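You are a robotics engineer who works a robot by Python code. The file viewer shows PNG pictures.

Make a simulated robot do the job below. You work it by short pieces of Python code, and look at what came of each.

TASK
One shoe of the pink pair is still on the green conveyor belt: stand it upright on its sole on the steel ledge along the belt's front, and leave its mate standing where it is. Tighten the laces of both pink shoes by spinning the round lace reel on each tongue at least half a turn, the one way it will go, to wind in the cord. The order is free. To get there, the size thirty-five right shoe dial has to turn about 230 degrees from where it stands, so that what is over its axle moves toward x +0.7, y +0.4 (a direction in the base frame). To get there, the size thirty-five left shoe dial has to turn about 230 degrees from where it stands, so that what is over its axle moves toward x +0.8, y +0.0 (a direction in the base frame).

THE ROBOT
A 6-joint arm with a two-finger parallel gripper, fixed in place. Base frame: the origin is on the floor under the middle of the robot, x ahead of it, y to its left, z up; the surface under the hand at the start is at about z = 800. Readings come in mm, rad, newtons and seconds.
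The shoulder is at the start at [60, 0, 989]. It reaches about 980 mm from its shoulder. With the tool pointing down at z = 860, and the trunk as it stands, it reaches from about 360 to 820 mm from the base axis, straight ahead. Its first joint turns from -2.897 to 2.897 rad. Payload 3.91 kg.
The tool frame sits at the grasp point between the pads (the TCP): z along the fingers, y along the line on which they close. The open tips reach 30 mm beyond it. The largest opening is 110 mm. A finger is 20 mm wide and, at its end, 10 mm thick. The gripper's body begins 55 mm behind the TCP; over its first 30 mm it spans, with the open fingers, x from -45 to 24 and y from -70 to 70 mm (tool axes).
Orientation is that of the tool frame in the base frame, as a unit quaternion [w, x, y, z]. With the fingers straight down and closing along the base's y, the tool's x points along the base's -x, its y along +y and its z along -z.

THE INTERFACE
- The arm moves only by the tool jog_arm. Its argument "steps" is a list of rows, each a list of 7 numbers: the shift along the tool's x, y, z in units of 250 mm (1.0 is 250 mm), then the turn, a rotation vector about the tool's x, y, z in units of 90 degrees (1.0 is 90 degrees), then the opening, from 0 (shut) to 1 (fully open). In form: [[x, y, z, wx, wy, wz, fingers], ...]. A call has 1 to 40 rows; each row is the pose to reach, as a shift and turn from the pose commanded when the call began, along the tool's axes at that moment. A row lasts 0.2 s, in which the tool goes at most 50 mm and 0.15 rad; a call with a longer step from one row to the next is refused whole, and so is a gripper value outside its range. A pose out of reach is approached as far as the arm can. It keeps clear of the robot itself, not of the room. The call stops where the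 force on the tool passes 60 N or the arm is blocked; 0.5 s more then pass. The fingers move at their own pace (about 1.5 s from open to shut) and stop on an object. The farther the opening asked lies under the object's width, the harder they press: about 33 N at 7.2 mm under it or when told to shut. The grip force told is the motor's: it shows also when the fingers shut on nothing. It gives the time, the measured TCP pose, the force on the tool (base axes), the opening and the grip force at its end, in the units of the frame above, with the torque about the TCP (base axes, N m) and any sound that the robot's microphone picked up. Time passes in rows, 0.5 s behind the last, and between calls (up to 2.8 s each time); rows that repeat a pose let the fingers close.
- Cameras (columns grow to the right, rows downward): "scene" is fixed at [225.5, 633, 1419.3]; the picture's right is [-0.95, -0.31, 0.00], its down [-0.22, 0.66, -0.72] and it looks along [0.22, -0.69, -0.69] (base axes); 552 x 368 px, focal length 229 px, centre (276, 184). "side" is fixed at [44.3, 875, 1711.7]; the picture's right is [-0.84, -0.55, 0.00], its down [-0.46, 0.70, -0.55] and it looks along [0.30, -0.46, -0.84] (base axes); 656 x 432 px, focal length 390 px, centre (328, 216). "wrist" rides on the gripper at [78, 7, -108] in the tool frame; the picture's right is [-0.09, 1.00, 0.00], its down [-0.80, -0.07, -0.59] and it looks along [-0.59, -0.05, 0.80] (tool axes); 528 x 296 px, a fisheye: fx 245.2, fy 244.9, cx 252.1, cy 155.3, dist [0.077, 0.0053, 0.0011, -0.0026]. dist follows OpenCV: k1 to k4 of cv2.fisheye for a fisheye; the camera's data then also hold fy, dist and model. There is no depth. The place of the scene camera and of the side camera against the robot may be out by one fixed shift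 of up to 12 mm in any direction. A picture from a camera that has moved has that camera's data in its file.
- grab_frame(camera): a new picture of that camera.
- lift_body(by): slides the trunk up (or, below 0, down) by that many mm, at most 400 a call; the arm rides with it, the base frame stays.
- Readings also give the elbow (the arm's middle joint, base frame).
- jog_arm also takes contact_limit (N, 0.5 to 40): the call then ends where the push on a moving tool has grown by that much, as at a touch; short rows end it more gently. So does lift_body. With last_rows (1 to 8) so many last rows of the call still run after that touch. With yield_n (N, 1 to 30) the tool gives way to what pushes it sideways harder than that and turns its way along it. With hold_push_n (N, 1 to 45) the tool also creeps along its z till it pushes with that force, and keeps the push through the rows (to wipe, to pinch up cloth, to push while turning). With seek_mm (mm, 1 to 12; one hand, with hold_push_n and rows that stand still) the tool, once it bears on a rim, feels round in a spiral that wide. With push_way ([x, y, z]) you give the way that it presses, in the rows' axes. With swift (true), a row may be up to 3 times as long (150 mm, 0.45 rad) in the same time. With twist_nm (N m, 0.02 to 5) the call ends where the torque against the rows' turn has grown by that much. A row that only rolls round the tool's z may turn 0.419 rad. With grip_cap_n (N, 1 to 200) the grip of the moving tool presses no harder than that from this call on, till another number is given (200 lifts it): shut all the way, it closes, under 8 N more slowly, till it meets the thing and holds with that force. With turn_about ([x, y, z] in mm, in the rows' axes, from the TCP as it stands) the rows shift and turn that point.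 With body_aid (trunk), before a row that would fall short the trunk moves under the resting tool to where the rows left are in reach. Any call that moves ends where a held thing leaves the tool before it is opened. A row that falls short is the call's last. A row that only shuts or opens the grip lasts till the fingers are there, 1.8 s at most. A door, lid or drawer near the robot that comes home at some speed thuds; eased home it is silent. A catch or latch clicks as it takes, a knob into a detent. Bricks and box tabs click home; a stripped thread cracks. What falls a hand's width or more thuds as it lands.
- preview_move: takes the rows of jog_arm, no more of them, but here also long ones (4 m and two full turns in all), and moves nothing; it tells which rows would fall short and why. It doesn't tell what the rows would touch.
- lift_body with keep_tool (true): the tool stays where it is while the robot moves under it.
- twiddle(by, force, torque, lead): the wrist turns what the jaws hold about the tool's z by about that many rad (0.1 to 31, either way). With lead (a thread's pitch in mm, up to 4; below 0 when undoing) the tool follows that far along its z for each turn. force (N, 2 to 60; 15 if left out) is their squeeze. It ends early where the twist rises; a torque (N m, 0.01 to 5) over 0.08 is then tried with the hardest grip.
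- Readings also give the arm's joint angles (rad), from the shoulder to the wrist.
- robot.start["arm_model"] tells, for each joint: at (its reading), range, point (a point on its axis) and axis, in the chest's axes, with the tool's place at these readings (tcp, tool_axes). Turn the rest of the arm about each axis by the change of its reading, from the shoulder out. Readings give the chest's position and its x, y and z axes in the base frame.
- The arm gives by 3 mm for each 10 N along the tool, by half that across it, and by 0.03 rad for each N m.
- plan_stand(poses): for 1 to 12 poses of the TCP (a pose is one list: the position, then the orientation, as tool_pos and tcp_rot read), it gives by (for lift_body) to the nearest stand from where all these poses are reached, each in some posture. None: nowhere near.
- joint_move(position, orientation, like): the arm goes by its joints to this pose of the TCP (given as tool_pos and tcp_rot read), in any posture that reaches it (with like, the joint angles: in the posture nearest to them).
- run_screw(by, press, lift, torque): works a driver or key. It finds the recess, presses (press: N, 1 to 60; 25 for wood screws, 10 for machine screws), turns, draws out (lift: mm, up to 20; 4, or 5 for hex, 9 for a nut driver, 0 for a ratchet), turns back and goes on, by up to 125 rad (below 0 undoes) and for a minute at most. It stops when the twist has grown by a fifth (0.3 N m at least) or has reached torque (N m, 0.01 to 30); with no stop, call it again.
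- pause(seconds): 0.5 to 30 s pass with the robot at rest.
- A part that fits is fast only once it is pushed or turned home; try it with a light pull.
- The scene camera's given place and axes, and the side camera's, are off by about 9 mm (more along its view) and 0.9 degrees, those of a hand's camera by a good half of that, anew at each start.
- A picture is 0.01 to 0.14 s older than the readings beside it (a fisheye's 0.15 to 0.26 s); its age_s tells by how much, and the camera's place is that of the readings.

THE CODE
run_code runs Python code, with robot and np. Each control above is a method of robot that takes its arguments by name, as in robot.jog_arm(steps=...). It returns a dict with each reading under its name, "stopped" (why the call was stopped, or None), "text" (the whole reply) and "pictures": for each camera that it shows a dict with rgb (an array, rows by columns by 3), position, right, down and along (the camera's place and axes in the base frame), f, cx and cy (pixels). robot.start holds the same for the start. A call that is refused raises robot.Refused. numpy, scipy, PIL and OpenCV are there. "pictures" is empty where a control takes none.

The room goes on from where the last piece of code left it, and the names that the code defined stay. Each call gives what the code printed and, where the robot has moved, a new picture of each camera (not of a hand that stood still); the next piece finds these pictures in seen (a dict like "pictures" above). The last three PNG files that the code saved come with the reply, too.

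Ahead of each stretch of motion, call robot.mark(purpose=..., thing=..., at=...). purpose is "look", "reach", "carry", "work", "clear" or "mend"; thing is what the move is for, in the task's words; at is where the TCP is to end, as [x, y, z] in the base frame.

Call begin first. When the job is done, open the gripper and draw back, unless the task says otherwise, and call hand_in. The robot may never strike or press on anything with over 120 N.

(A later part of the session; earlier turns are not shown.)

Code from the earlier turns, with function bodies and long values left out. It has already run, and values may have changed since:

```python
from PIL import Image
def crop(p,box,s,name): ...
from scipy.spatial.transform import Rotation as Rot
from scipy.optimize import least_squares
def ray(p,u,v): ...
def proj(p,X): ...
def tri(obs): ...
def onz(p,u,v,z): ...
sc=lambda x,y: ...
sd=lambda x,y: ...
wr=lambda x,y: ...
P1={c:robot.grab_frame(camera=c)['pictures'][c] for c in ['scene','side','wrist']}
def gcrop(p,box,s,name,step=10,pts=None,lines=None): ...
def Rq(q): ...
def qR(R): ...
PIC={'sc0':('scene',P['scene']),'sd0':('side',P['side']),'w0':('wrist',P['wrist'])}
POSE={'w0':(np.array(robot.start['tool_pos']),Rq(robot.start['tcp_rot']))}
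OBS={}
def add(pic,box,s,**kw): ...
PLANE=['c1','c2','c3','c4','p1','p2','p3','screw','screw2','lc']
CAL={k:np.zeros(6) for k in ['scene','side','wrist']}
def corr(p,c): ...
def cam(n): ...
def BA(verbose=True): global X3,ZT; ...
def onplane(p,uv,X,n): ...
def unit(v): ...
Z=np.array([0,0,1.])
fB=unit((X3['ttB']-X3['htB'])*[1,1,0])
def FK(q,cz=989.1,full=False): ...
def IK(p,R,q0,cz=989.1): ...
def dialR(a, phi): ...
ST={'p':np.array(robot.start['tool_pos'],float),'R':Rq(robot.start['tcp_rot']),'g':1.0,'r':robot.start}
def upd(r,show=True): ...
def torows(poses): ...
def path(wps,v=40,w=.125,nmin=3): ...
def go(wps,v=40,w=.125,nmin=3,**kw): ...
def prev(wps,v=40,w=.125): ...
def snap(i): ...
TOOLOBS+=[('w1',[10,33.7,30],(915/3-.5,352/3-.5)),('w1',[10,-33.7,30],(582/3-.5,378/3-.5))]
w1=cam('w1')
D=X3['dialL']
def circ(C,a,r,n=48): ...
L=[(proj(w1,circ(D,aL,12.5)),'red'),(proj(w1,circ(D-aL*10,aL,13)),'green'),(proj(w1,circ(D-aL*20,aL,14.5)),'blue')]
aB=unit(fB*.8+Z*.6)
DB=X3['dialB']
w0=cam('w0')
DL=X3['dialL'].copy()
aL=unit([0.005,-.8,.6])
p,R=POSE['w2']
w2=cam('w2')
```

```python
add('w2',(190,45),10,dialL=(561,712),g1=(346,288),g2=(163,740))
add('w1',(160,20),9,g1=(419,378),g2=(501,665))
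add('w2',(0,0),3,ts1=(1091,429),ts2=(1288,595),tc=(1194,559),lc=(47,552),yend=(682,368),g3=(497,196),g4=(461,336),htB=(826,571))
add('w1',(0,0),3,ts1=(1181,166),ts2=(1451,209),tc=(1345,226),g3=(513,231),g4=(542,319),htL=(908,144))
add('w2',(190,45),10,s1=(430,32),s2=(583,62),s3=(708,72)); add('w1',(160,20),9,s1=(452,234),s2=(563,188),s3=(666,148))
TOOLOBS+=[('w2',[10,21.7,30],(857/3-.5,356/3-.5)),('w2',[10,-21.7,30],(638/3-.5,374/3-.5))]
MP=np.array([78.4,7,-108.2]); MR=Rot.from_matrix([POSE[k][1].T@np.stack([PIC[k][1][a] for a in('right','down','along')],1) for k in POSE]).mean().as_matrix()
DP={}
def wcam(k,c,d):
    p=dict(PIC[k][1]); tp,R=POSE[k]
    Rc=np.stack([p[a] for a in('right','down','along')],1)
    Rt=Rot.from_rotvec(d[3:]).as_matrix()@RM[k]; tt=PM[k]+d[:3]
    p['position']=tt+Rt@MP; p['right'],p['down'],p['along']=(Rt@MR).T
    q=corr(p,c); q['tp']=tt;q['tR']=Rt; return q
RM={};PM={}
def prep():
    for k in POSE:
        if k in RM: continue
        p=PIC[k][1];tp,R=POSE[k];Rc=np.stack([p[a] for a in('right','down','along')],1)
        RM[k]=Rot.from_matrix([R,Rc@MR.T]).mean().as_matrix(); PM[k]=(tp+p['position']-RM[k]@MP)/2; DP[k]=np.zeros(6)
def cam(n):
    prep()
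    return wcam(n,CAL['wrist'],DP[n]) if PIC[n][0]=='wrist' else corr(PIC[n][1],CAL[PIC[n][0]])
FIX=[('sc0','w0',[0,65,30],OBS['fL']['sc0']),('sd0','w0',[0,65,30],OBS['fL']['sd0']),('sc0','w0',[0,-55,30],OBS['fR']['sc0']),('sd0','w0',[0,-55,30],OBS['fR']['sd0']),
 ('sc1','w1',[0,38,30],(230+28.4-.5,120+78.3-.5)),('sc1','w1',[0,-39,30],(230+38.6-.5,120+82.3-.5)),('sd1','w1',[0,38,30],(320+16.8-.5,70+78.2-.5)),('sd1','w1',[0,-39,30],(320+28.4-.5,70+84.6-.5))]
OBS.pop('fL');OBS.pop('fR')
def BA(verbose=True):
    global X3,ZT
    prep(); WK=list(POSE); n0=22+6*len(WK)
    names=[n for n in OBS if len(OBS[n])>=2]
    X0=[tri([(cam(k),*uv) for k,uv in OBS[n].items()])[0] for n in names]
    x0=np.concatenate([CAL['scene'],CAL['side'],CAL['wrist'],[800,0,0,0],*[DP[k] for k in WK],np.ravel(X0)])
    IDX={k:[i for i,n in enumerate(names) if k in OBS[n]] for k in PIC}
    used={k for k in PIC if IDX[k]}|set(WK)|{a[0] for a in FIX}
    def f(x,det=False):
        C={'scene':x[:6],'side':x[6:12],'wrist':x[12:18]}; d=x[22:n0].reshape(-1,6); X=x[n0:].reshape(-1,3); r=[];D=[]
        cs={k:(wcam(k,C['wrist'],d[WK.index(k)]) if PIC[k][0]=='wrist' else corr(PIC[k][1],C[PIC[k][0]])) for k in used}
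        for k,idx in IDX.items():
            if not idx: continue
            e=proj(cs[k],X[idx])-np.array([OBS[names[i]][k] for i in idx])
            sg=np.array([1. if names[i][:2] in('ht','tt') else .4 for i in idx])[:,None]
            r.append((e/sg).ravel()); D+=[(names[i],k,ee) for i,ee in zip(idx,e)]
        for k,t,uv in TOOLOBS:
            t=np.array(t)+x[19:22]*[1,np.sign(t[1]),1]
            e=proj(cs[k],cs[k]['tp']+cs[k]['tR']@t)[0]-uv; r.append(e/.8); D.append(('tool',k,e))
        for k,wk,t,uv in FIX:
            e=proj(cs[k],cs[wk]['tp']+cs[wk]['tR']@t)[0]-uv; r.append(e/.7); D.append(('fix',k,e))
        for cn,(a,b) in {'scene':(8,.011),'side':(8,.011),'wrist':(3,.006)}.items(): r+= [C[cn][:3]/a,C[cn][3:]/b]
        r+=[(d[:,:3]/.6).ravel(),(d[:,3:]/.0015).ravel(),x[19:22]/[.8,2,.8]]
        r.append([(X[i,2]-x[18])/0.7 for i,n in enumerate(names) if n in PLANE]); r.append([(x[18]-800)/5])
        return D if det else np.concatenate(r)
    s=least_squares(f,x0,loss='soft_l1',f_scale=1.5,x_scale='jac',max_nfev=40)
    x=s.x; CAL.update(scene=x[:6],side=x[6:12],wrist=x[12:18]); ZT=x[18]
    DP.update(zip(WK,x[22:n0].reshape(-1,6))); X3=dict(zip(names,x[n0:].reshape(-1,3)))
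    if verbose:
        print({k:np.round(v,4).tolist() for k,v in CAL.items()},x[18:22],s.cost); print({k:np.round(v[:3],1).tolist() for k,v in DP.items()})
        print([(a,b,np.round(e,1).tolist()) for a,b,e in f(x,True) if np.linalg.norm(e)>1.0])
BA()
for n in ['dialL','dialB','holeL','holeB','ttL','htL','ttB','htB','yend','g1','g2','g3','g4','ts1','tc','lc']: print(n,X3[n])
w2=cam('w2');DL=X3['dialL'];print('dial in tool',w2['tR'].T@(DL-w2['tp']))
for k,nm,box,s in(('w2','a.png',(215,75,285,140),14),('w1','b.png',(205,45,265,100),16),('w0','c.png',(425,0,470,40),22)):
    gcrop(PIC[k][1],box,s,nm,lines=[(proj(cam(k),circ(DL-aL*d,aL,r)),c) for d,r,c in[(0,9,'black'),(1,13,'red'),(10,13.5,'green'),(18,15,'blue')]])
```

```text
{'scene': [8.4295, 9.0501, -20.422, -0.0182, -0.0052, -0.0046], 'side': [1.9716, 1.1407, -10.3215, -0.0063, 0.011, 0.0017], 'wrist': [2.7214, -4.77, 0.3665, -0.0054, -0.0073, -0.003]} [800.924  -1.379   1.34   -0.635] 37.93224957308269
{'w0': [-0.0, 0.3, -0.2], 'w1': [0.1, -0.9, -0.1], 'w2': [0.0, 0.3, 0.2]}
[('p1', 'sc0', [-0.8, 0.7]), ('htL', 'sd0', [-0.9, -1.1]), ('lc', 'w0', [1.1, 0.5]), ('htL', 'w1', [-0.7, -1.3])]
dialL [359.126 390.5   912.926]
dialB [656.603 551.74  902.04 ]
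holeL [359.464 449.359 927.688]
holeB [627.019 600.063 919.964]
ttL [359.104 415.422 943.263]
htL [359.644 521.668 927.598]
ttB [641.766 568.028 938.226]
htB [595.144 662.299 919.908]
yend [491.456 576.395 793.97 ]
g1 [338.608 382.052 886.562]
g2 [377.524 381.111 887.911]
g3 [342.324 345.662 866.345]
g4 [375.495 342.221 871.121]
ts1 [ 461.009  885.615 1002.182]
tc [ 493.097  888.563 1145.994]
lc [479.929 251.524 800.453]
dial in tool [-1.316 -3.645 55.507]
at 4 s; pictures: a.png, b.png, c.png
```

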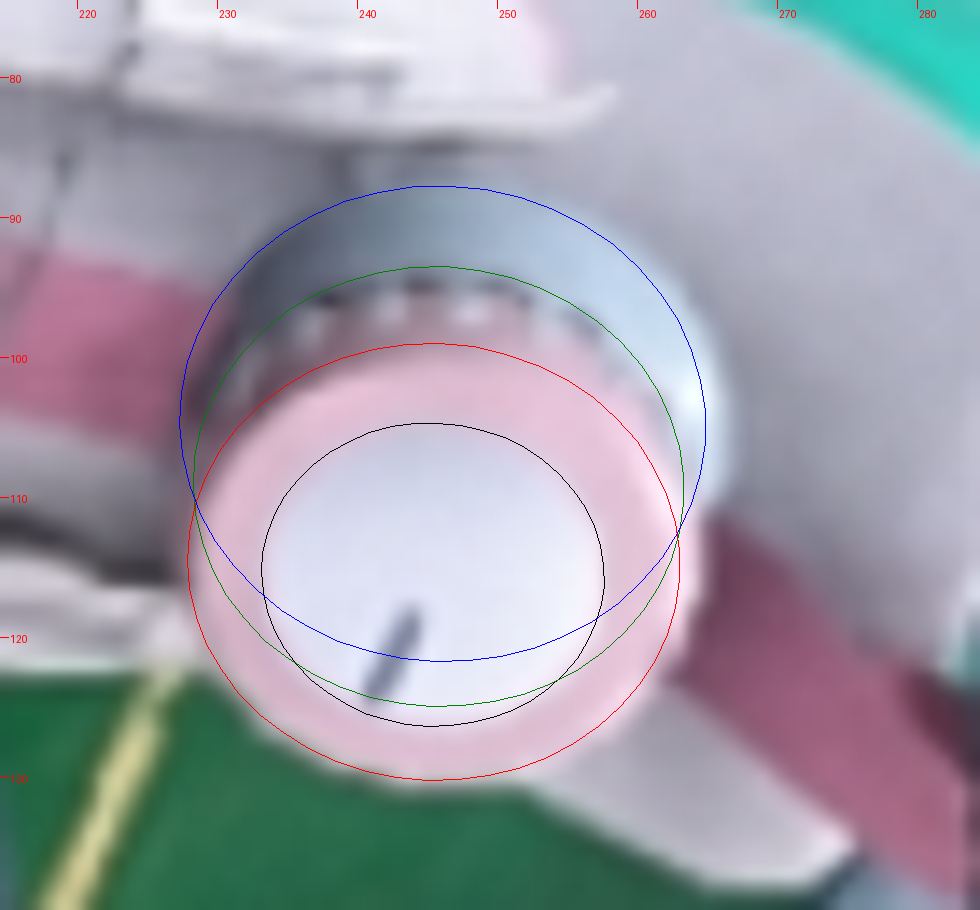

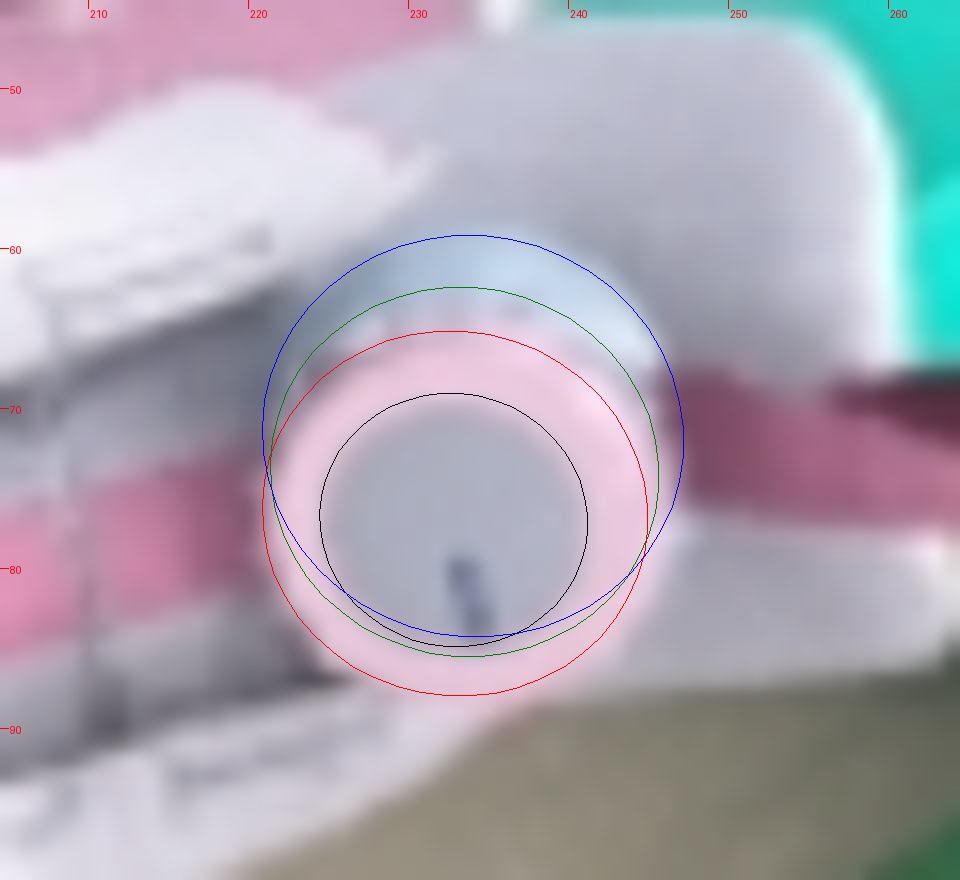

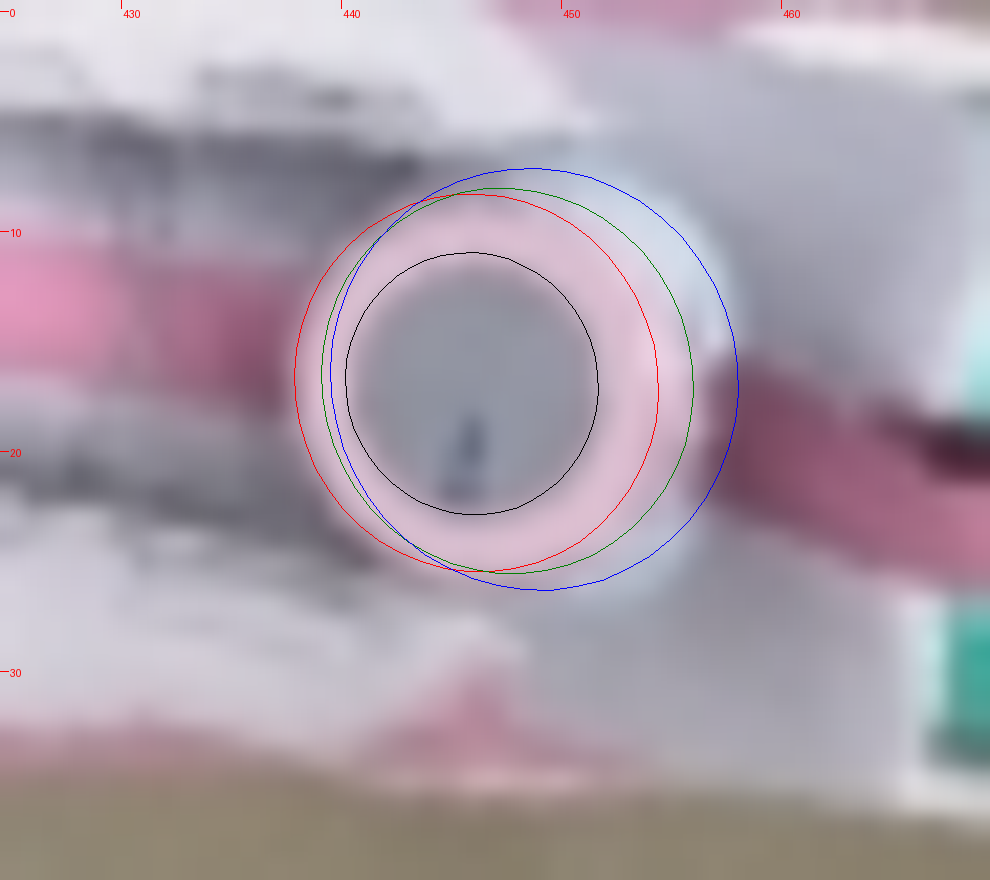

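```python
aL=unit([0,-np.sin(np.radians(55)),np.cos(np.radians(55))])
ST['p'],ST['R']=w2['tp'].copy(),w2['tR'].copy()
robot.mark(purpose='reach',thing='lace reel of the pink shoe on the ledge',at=(DL+aL*23.3).tolist())
go([(DL+aL*38,dialR(aL,-120),37/110),(DL+aL*23.3,dialR(aL,-120),37/110)],v=6,contact_limit=4); snap(3)
w3=cam('w3');print('dial in tool',w3['tR'].T@(DL-w3['tp']))
gcrop(PIC['w3'][1],(180,70,330,190),8,'a.png',lines=[(proj(w3,circ(DL-aL*d,aL,r)),c) for d,r,c in[(0,9,'black'),(8,13.5,'green'),(18,15,'blue')]],pts=proj(w3,[w3['tp']+w3['tR']@[0,0,z] for z in(23.3,30)]))
```

```text
time_s: 6.8
tool_pos: [360.1, 369.4, 925.7]
tcp_rot: [0.118, -0.23, 0.858, 0.444]
wrist_force: [0.3, -0.4, 0.0]
moment: [0.02, 0.0, 0.0]
grip_width: 37.5
grip_force: 0.1
joint angles: [-0.592, 0.316, 0.0, 2.354, 1.78, 0.766, -1.52]
elbow: [192.1, 88.9, 1357.6]
joints allow a turn about the tool's z of: [4.538, -1.396]
trunk travel left (down, up): [-414.0, 196.0]
chest position: [0.6, -0.3, 989.1]
chest axes: [[1.0, 0.0, -0.0001], [0.0, 1.0, 0.0], [0.0001, 0.0, 1.0]]
stopped in row 8: the force on the tool changed by as much as was asked; the commanded pose now lies on the row's line, as far along as the tool got
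dial in tool [-0.131  0.988 24.264]
at 7 s; pictures: scene, wrist, side, a.png
```

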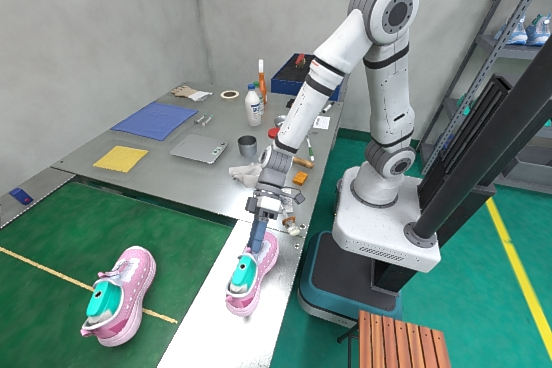

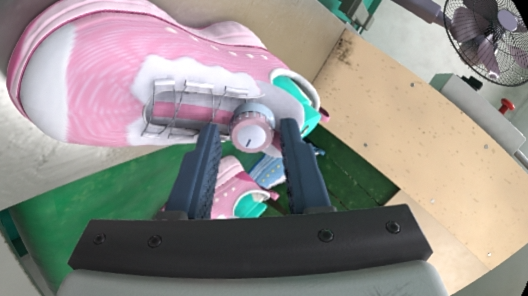

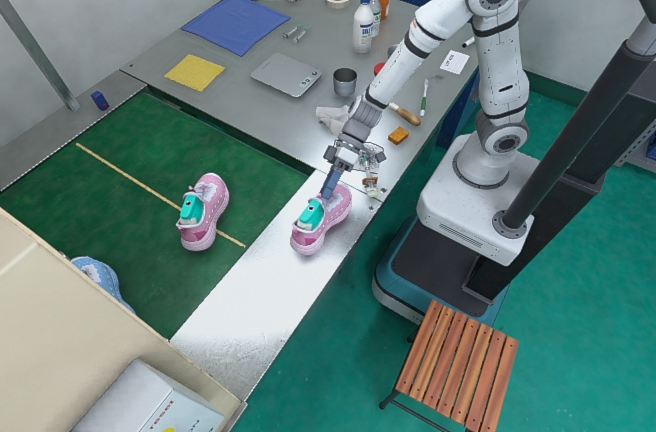

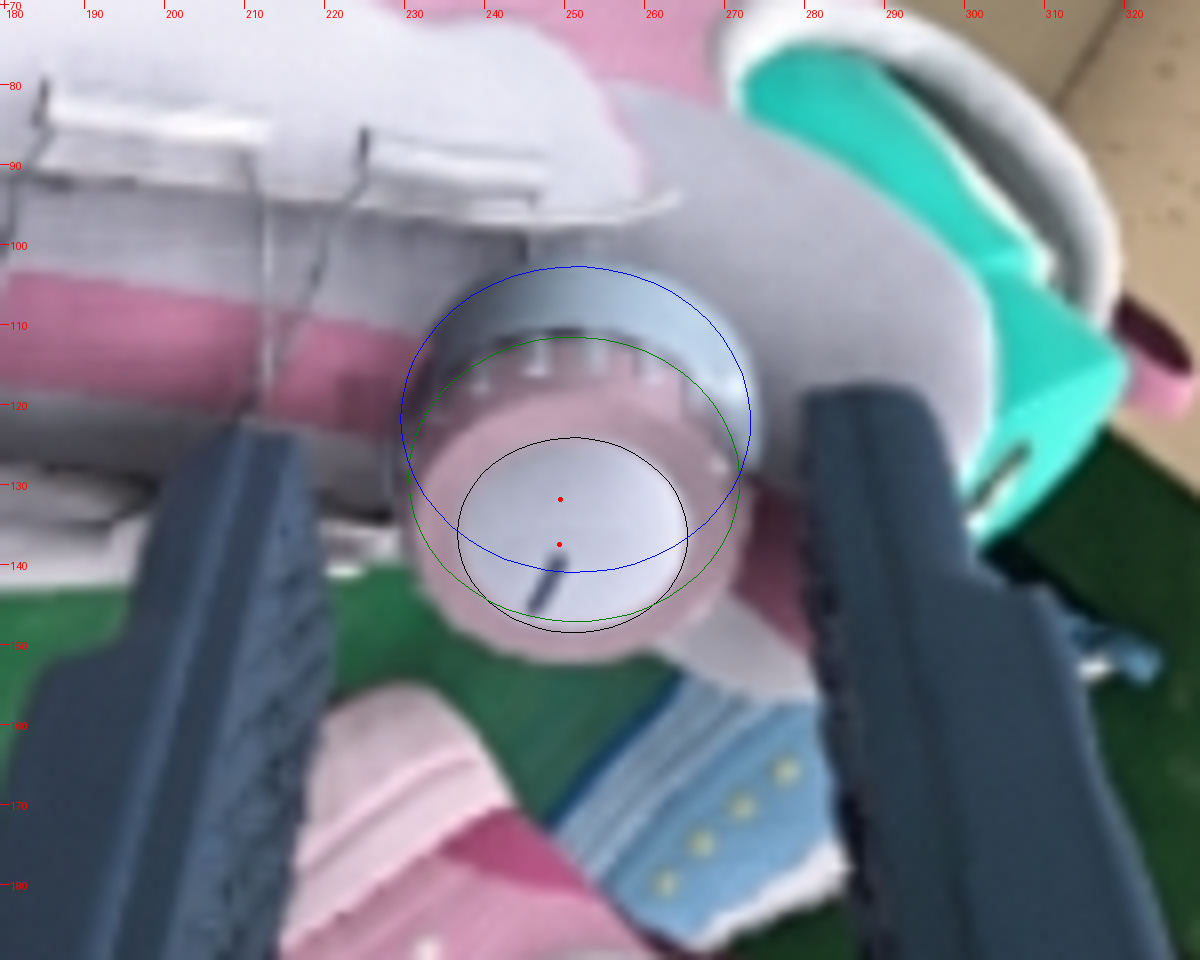

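```python
r=upd(robot.jog_arm(steps=[[0,.8/250,.5/250,0,0,0,.27],[0,.8/250,.5/250,0,0,0,0],[0,.8/250,.5/250,0,0,0,0]],grip_cap_n=22)); ST['g']=0; snap(4)
w4=cam('w4');print('dial in tool',w4['tR'].T@(DL-w4['tp']))
gcrop(PIC['w4'][1],(180,70,330,190),8,'a.png',lines=[(proj(w4,circ(DL-aL*d,aL,r)),c) for d,r,c in[(0,9,'black'),(8,13.5,'green'),(18,15,'blue')]],pts=proj(w4,[w4['tp']+w4['tR']@[0,0,z] for z in(23.3,30)]))
```

```text
time_s: 8.0
tool_pos: [360.7, 370.8, 926.0]
tcp_rot: [0.118, -0.229, 0.859, 0.443]
wrist_force: [-0.2, -2.5, 1.1]
mean force: [1.69, -2.45, 0.55]
moment: [-0.09, -0.01, -0.04]
grip_width: 26.8
grip_force: 18.9
joint angles: [-0.595, 0.314, 0.0, 2.353, 1.78, 0.761, -1.513]
elbow: [192.9, 91.1, 1357.9]
joints allow a turn about the tool's z of: [4.538, -1.396]
trunk travel left (down, up): [-414.0, 196.0]
chest position: [0.6, -0.5, 989.1]
chest axes: [[1.0, 0.0, -0.0001], [0.0, 1.0, 0.0002], [0.0001, -0.0002, 1.0]]
dial in tool [ 0.663  0.506 24.489]
at 8 s; pictures: scene, wrist, side, a.png
```

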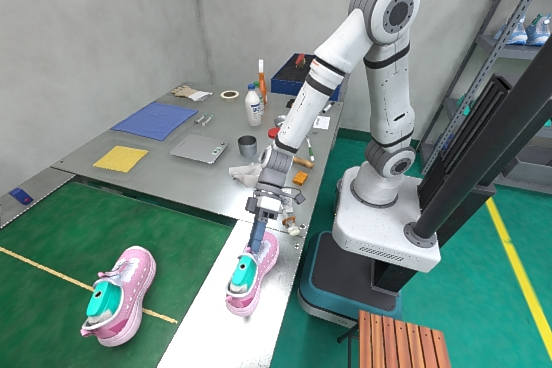

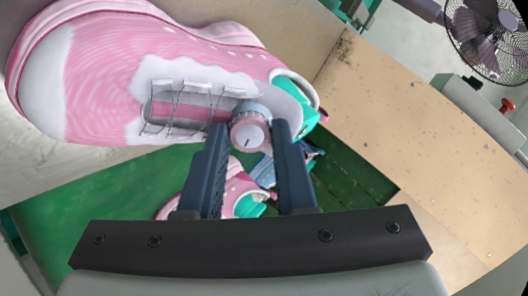

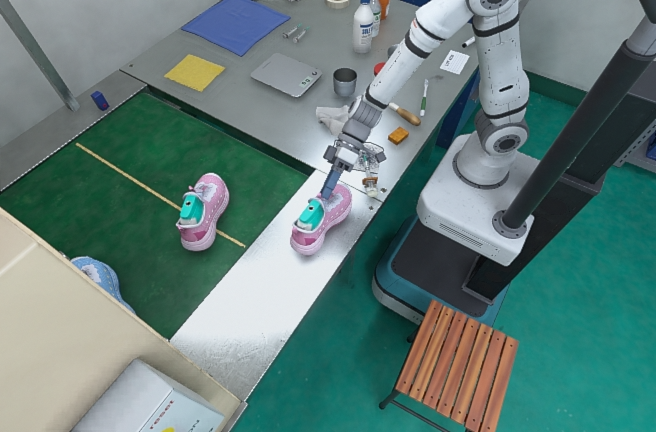

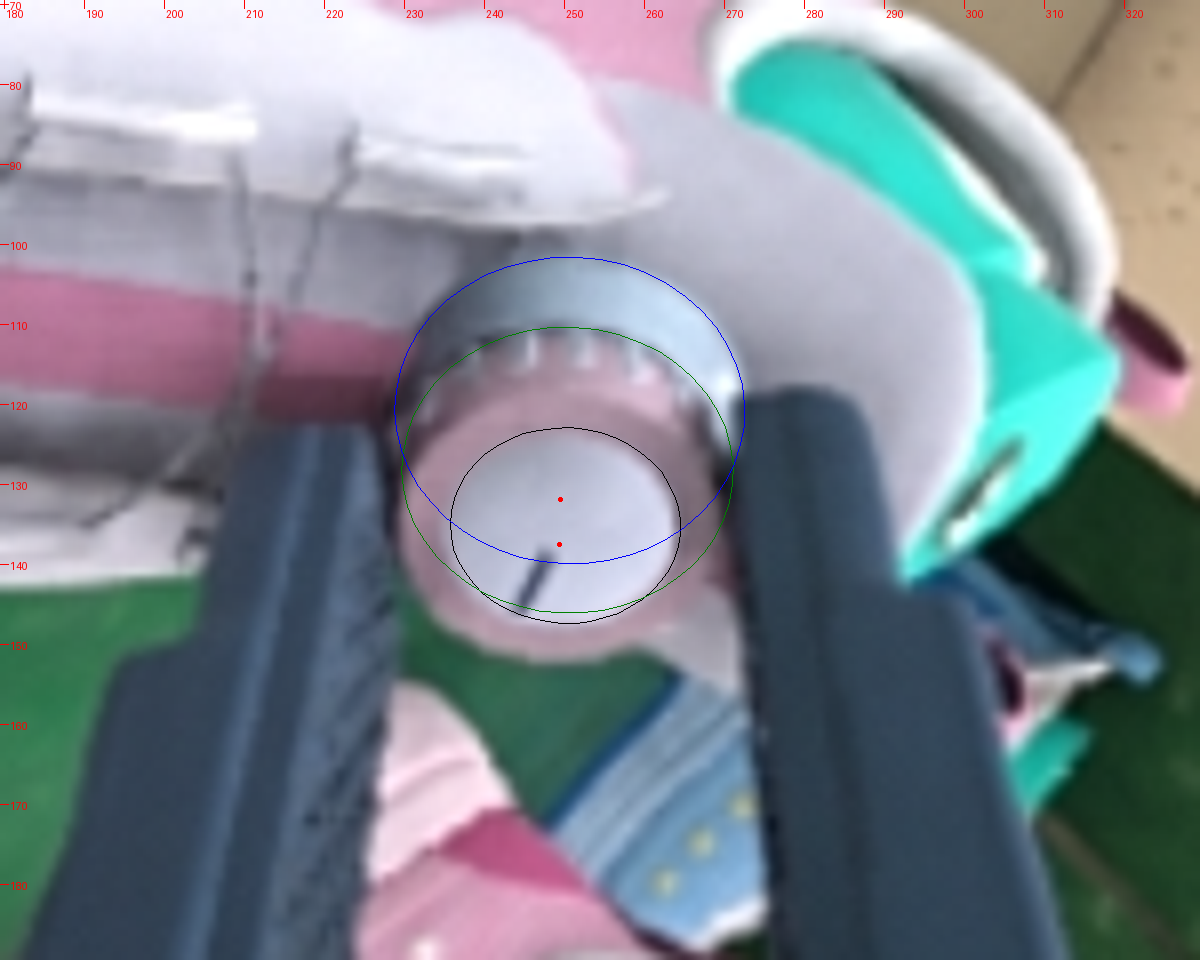

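```python
def roll(deg,step=10,dz=0,**kw):
    n=int(np.ceil(abs(deg)/step)); return upd(robot.jog_arm(steps=[[0,0,dz/250,0,0,deg*(i+1)/n/90,0] for i in range(n)],**kw))
robot.mark(purpose='work',thing='lace reel of the pink shoe on the ledge',at=ST['p'].tolist())
roll(60,dz=-.3,twist_nm=.25); snap(5)
def show(k,D,a,nm='a.png'):
    w=cam(k);print('dial in tool',w['tR'].T@(D-w['tp']))
    gcrop(PIC[k][1],(180,70,330,190),8,nm,lines=[(proj(w,circ(D-a*d,a,r)),c) for d,r,c in[(0,9,'black'),(18,15,'blue')]],pts=proj(w,[X3[n] for n in('g1','g2','g3','g4','holeL','ttL')]))
show('w5',DL,aL)
```

```text
time_s: 8.9
tool_pos: [360.8, 370.7, 925.8]
tcp_rot: [0.09, -0.179, 0.868, 0.455]
wrist_force: [-1.1, -1.9, -0.7]
moment: [0.16, 0.07, 0.08]
grip_width: 26.2
grip_force: 16.8
joint angles: [-0.59, 0.319, 0.0, 2.353, 1.778, 0.777, -1.401]
elbow: [193.3, 90.6, 1354.9]
joints allow a turn about the tool's z of: [4.363, -1.571]
trunk travel left (down, up): [-414.0, 196.0]
chest position: [0.4, -0.4, 989.1]
chest axes: [[1.0, 0.0, 0.0001], [0.0, 1.0, 0.0002], [-0.0001, -0.0002, 1.0]]
stopped in row 3: the torque grew by the amount asked; the commanded pose is now the measured one
dial in tool [ 0.924  1.268 24.441]
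at 9 s; pictures: scene, wrist, side, a.png
```

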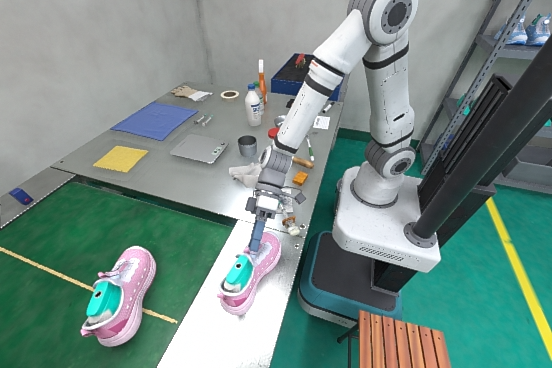

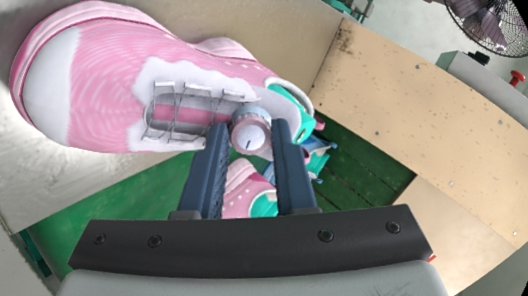

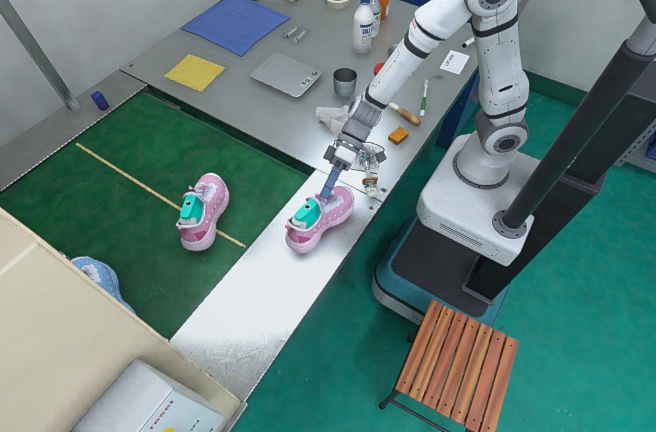

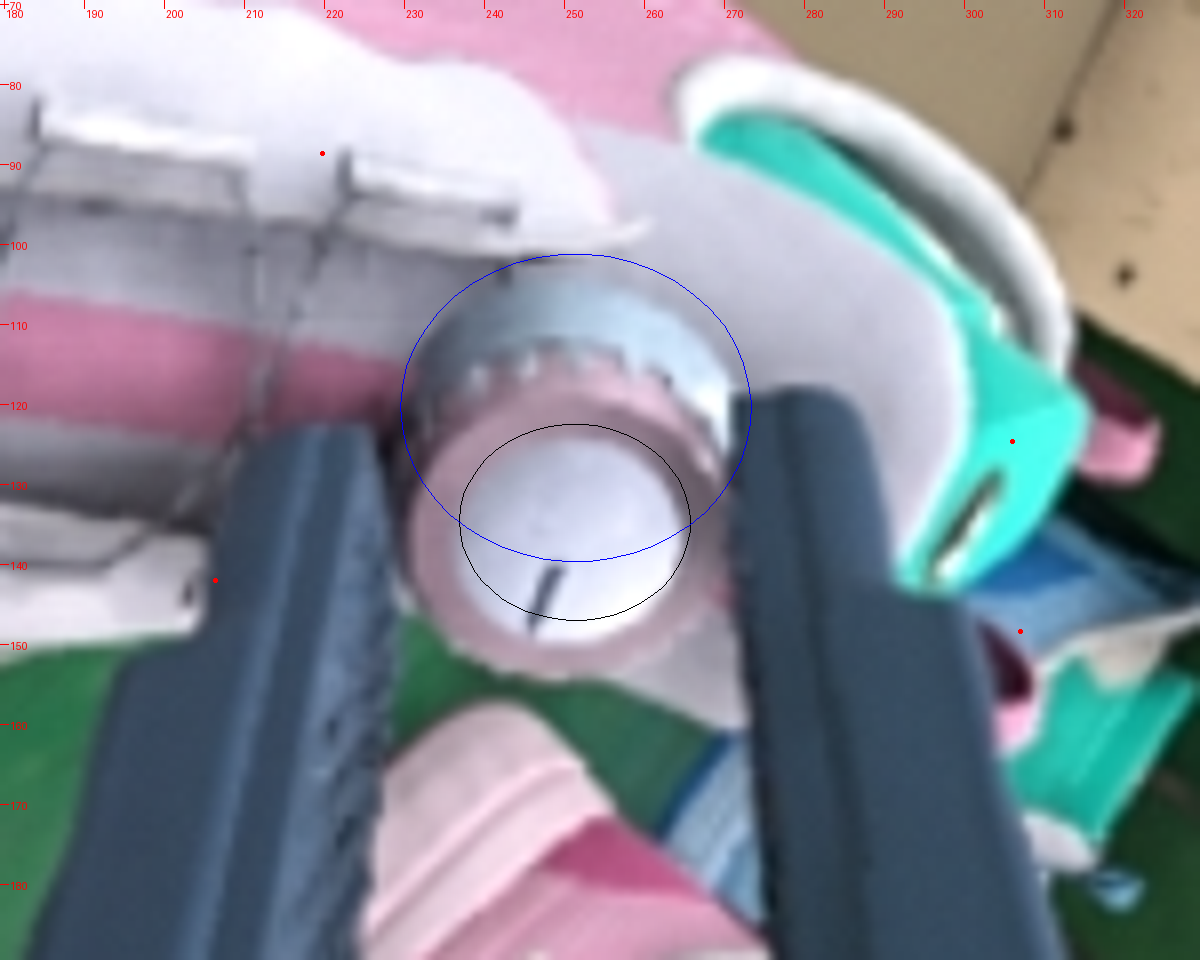

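```python
fB=unit((X3['ttB']-X3['htB'])*[1,1,0]); nB=np.cross(Z,fB); s55,c55=np.sin(np.radians(55)),np.cos(np.radians(55))
aB=fB*s55+Z*c55; uB=-fB*c55+Z*s55; DB=X3['dialB']
uL=np.array([0,c55,s55]); nL=np.array([1.,0,0])
def gridl(k,D,a,u,n,off):
    L=[]
    for d in (0,5,10,15,20): L.append((proj(cam(k),[D+n*off-a*d+u*r for r in(10,50)]),'red' if d==0 else 'blue'))
    for r in (10,20,30,40,50): L.append((proj(cam(k),[D+n*off-a*d+u*r for d in(0,20)]),'black'))
    return L
print(nB)
gcrop(P1['wrist'],(450,140,490,175),28,'a.png',lines=gridl('w0',DB,aB,uB,nB,-5.5))
gcrop(PIC['w1'][1],(215,45,290,100),16,'b.png',lines=gridl('w1',DL,aL,uL,nL,-5.5))
A=[Image.fromarray(PIC[k][1]['rgb']).crop(b).resize((500,500),Image.BICUBIC) for k,b in[('sc2',(232,232,272,272)),('sc4',(232,232,272,272)),('sc5',(232,232,272,272)),('sd2',(302,175,342,215)),('sd4',(302,175,342,215)),('sd5',(302,175,342,215))]]
im=Image.new('RGB',(1500,1000))
for i,a in enumerate(A): im.paste(a,(i%3*500,i//3*500))
im.save('c.png')
```

```text
[ 0.896  0.443 -0.   ]
at 9 s; pictures: a.png, b.png, c.png
```

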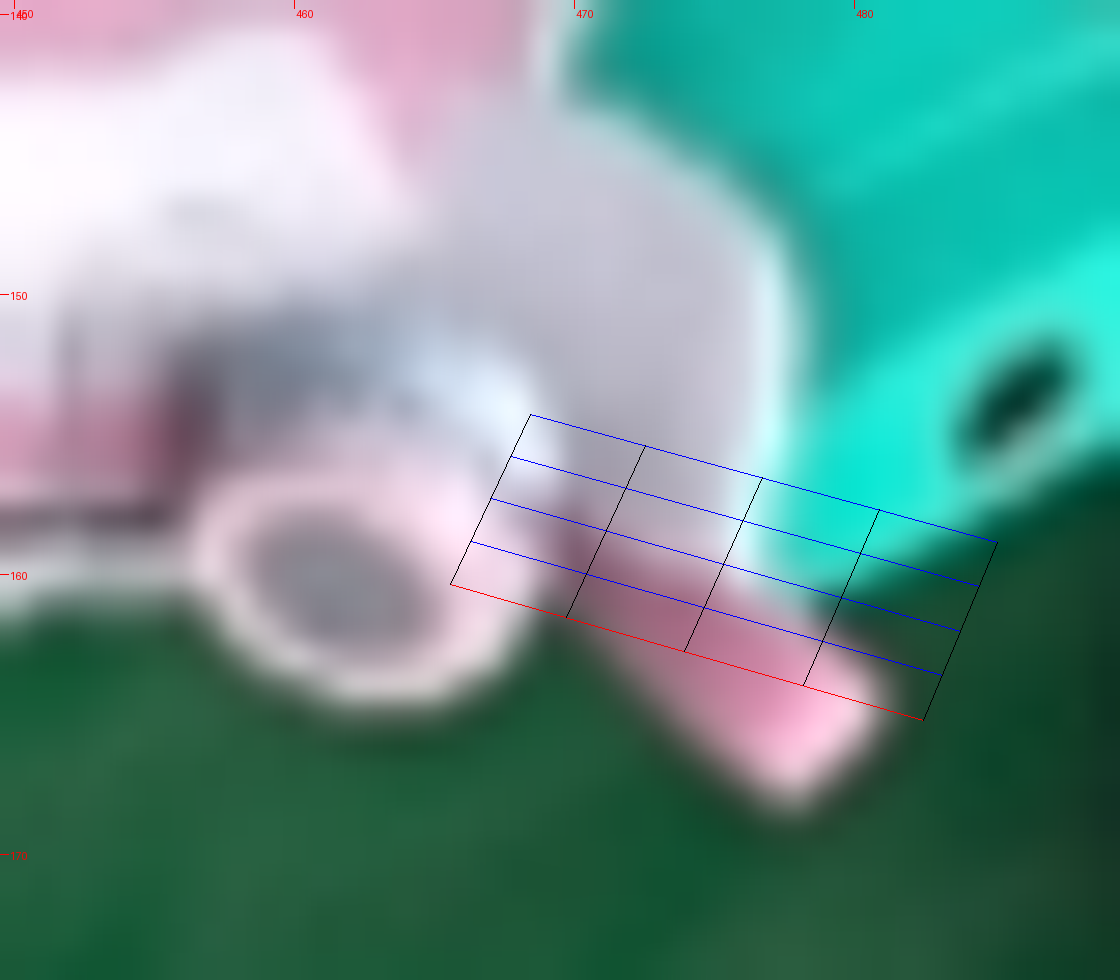

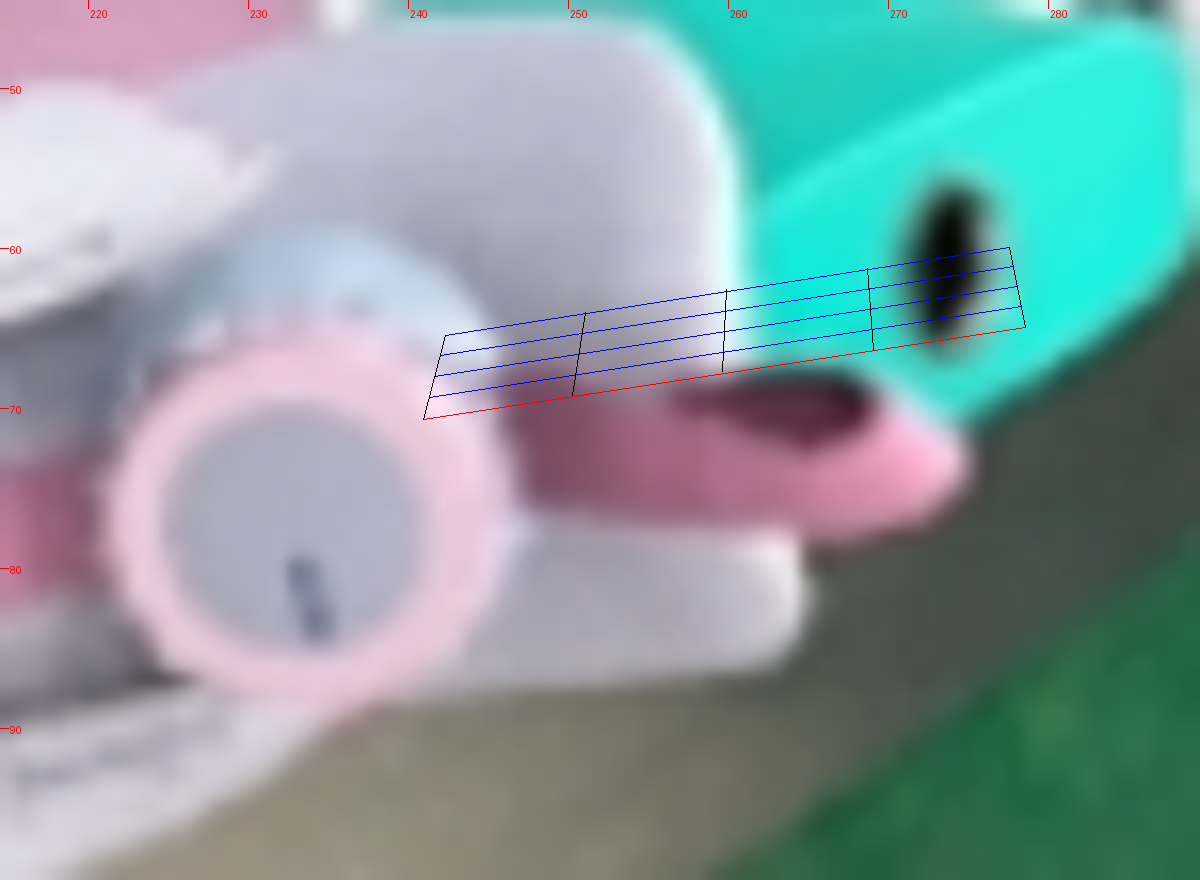

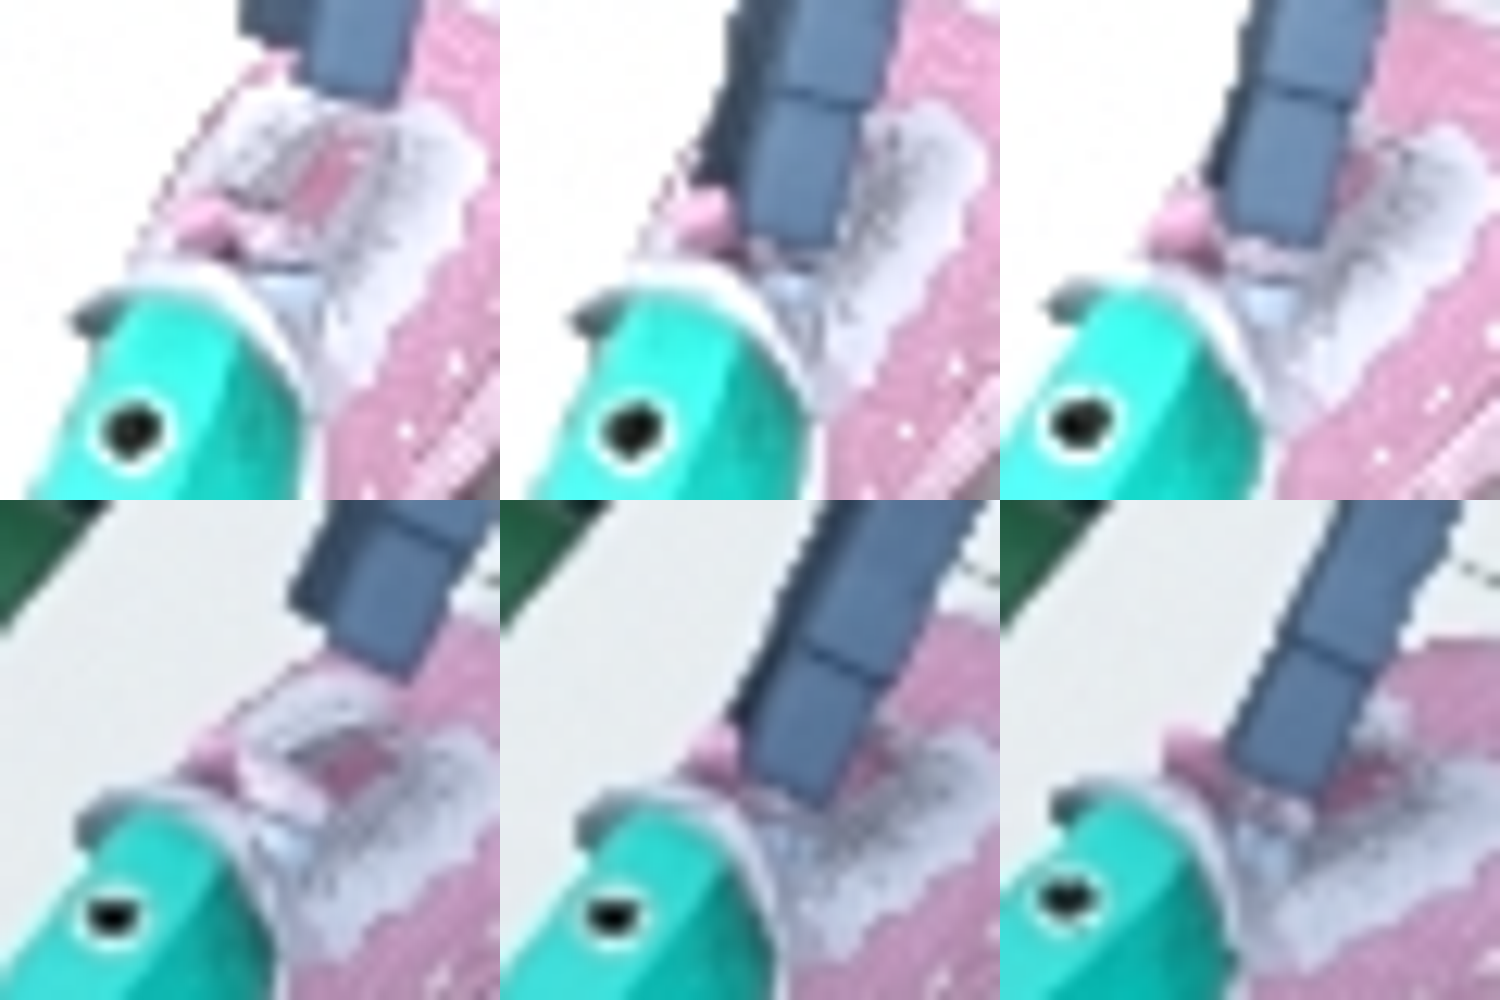

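```python
gcrop(PIC['w4'][1],(120,20,340,180),6,'a.png')
gcrop(PIC['w5'][1],(120,20,340,180),6,'b.png')
A=[Image.fromarray(PIC[k][1]['rgb']).crop(b).resize((700,700),Image.BICUBIC) for k,b in[('sc4',(200,222,300,322)),('sc5',(200,222,300,322)),('sd4',(270,170,370,270)),('sd5',(270,170,370,270))]]
im=Image.new('RGB',(1400,1400))
for i,a in enumerate(A): im.paste(a,(i%2*700,i//2*700))
im.save('c.png')
```

```text
at 9 s; pictures: a.png, b.png, c.png
```

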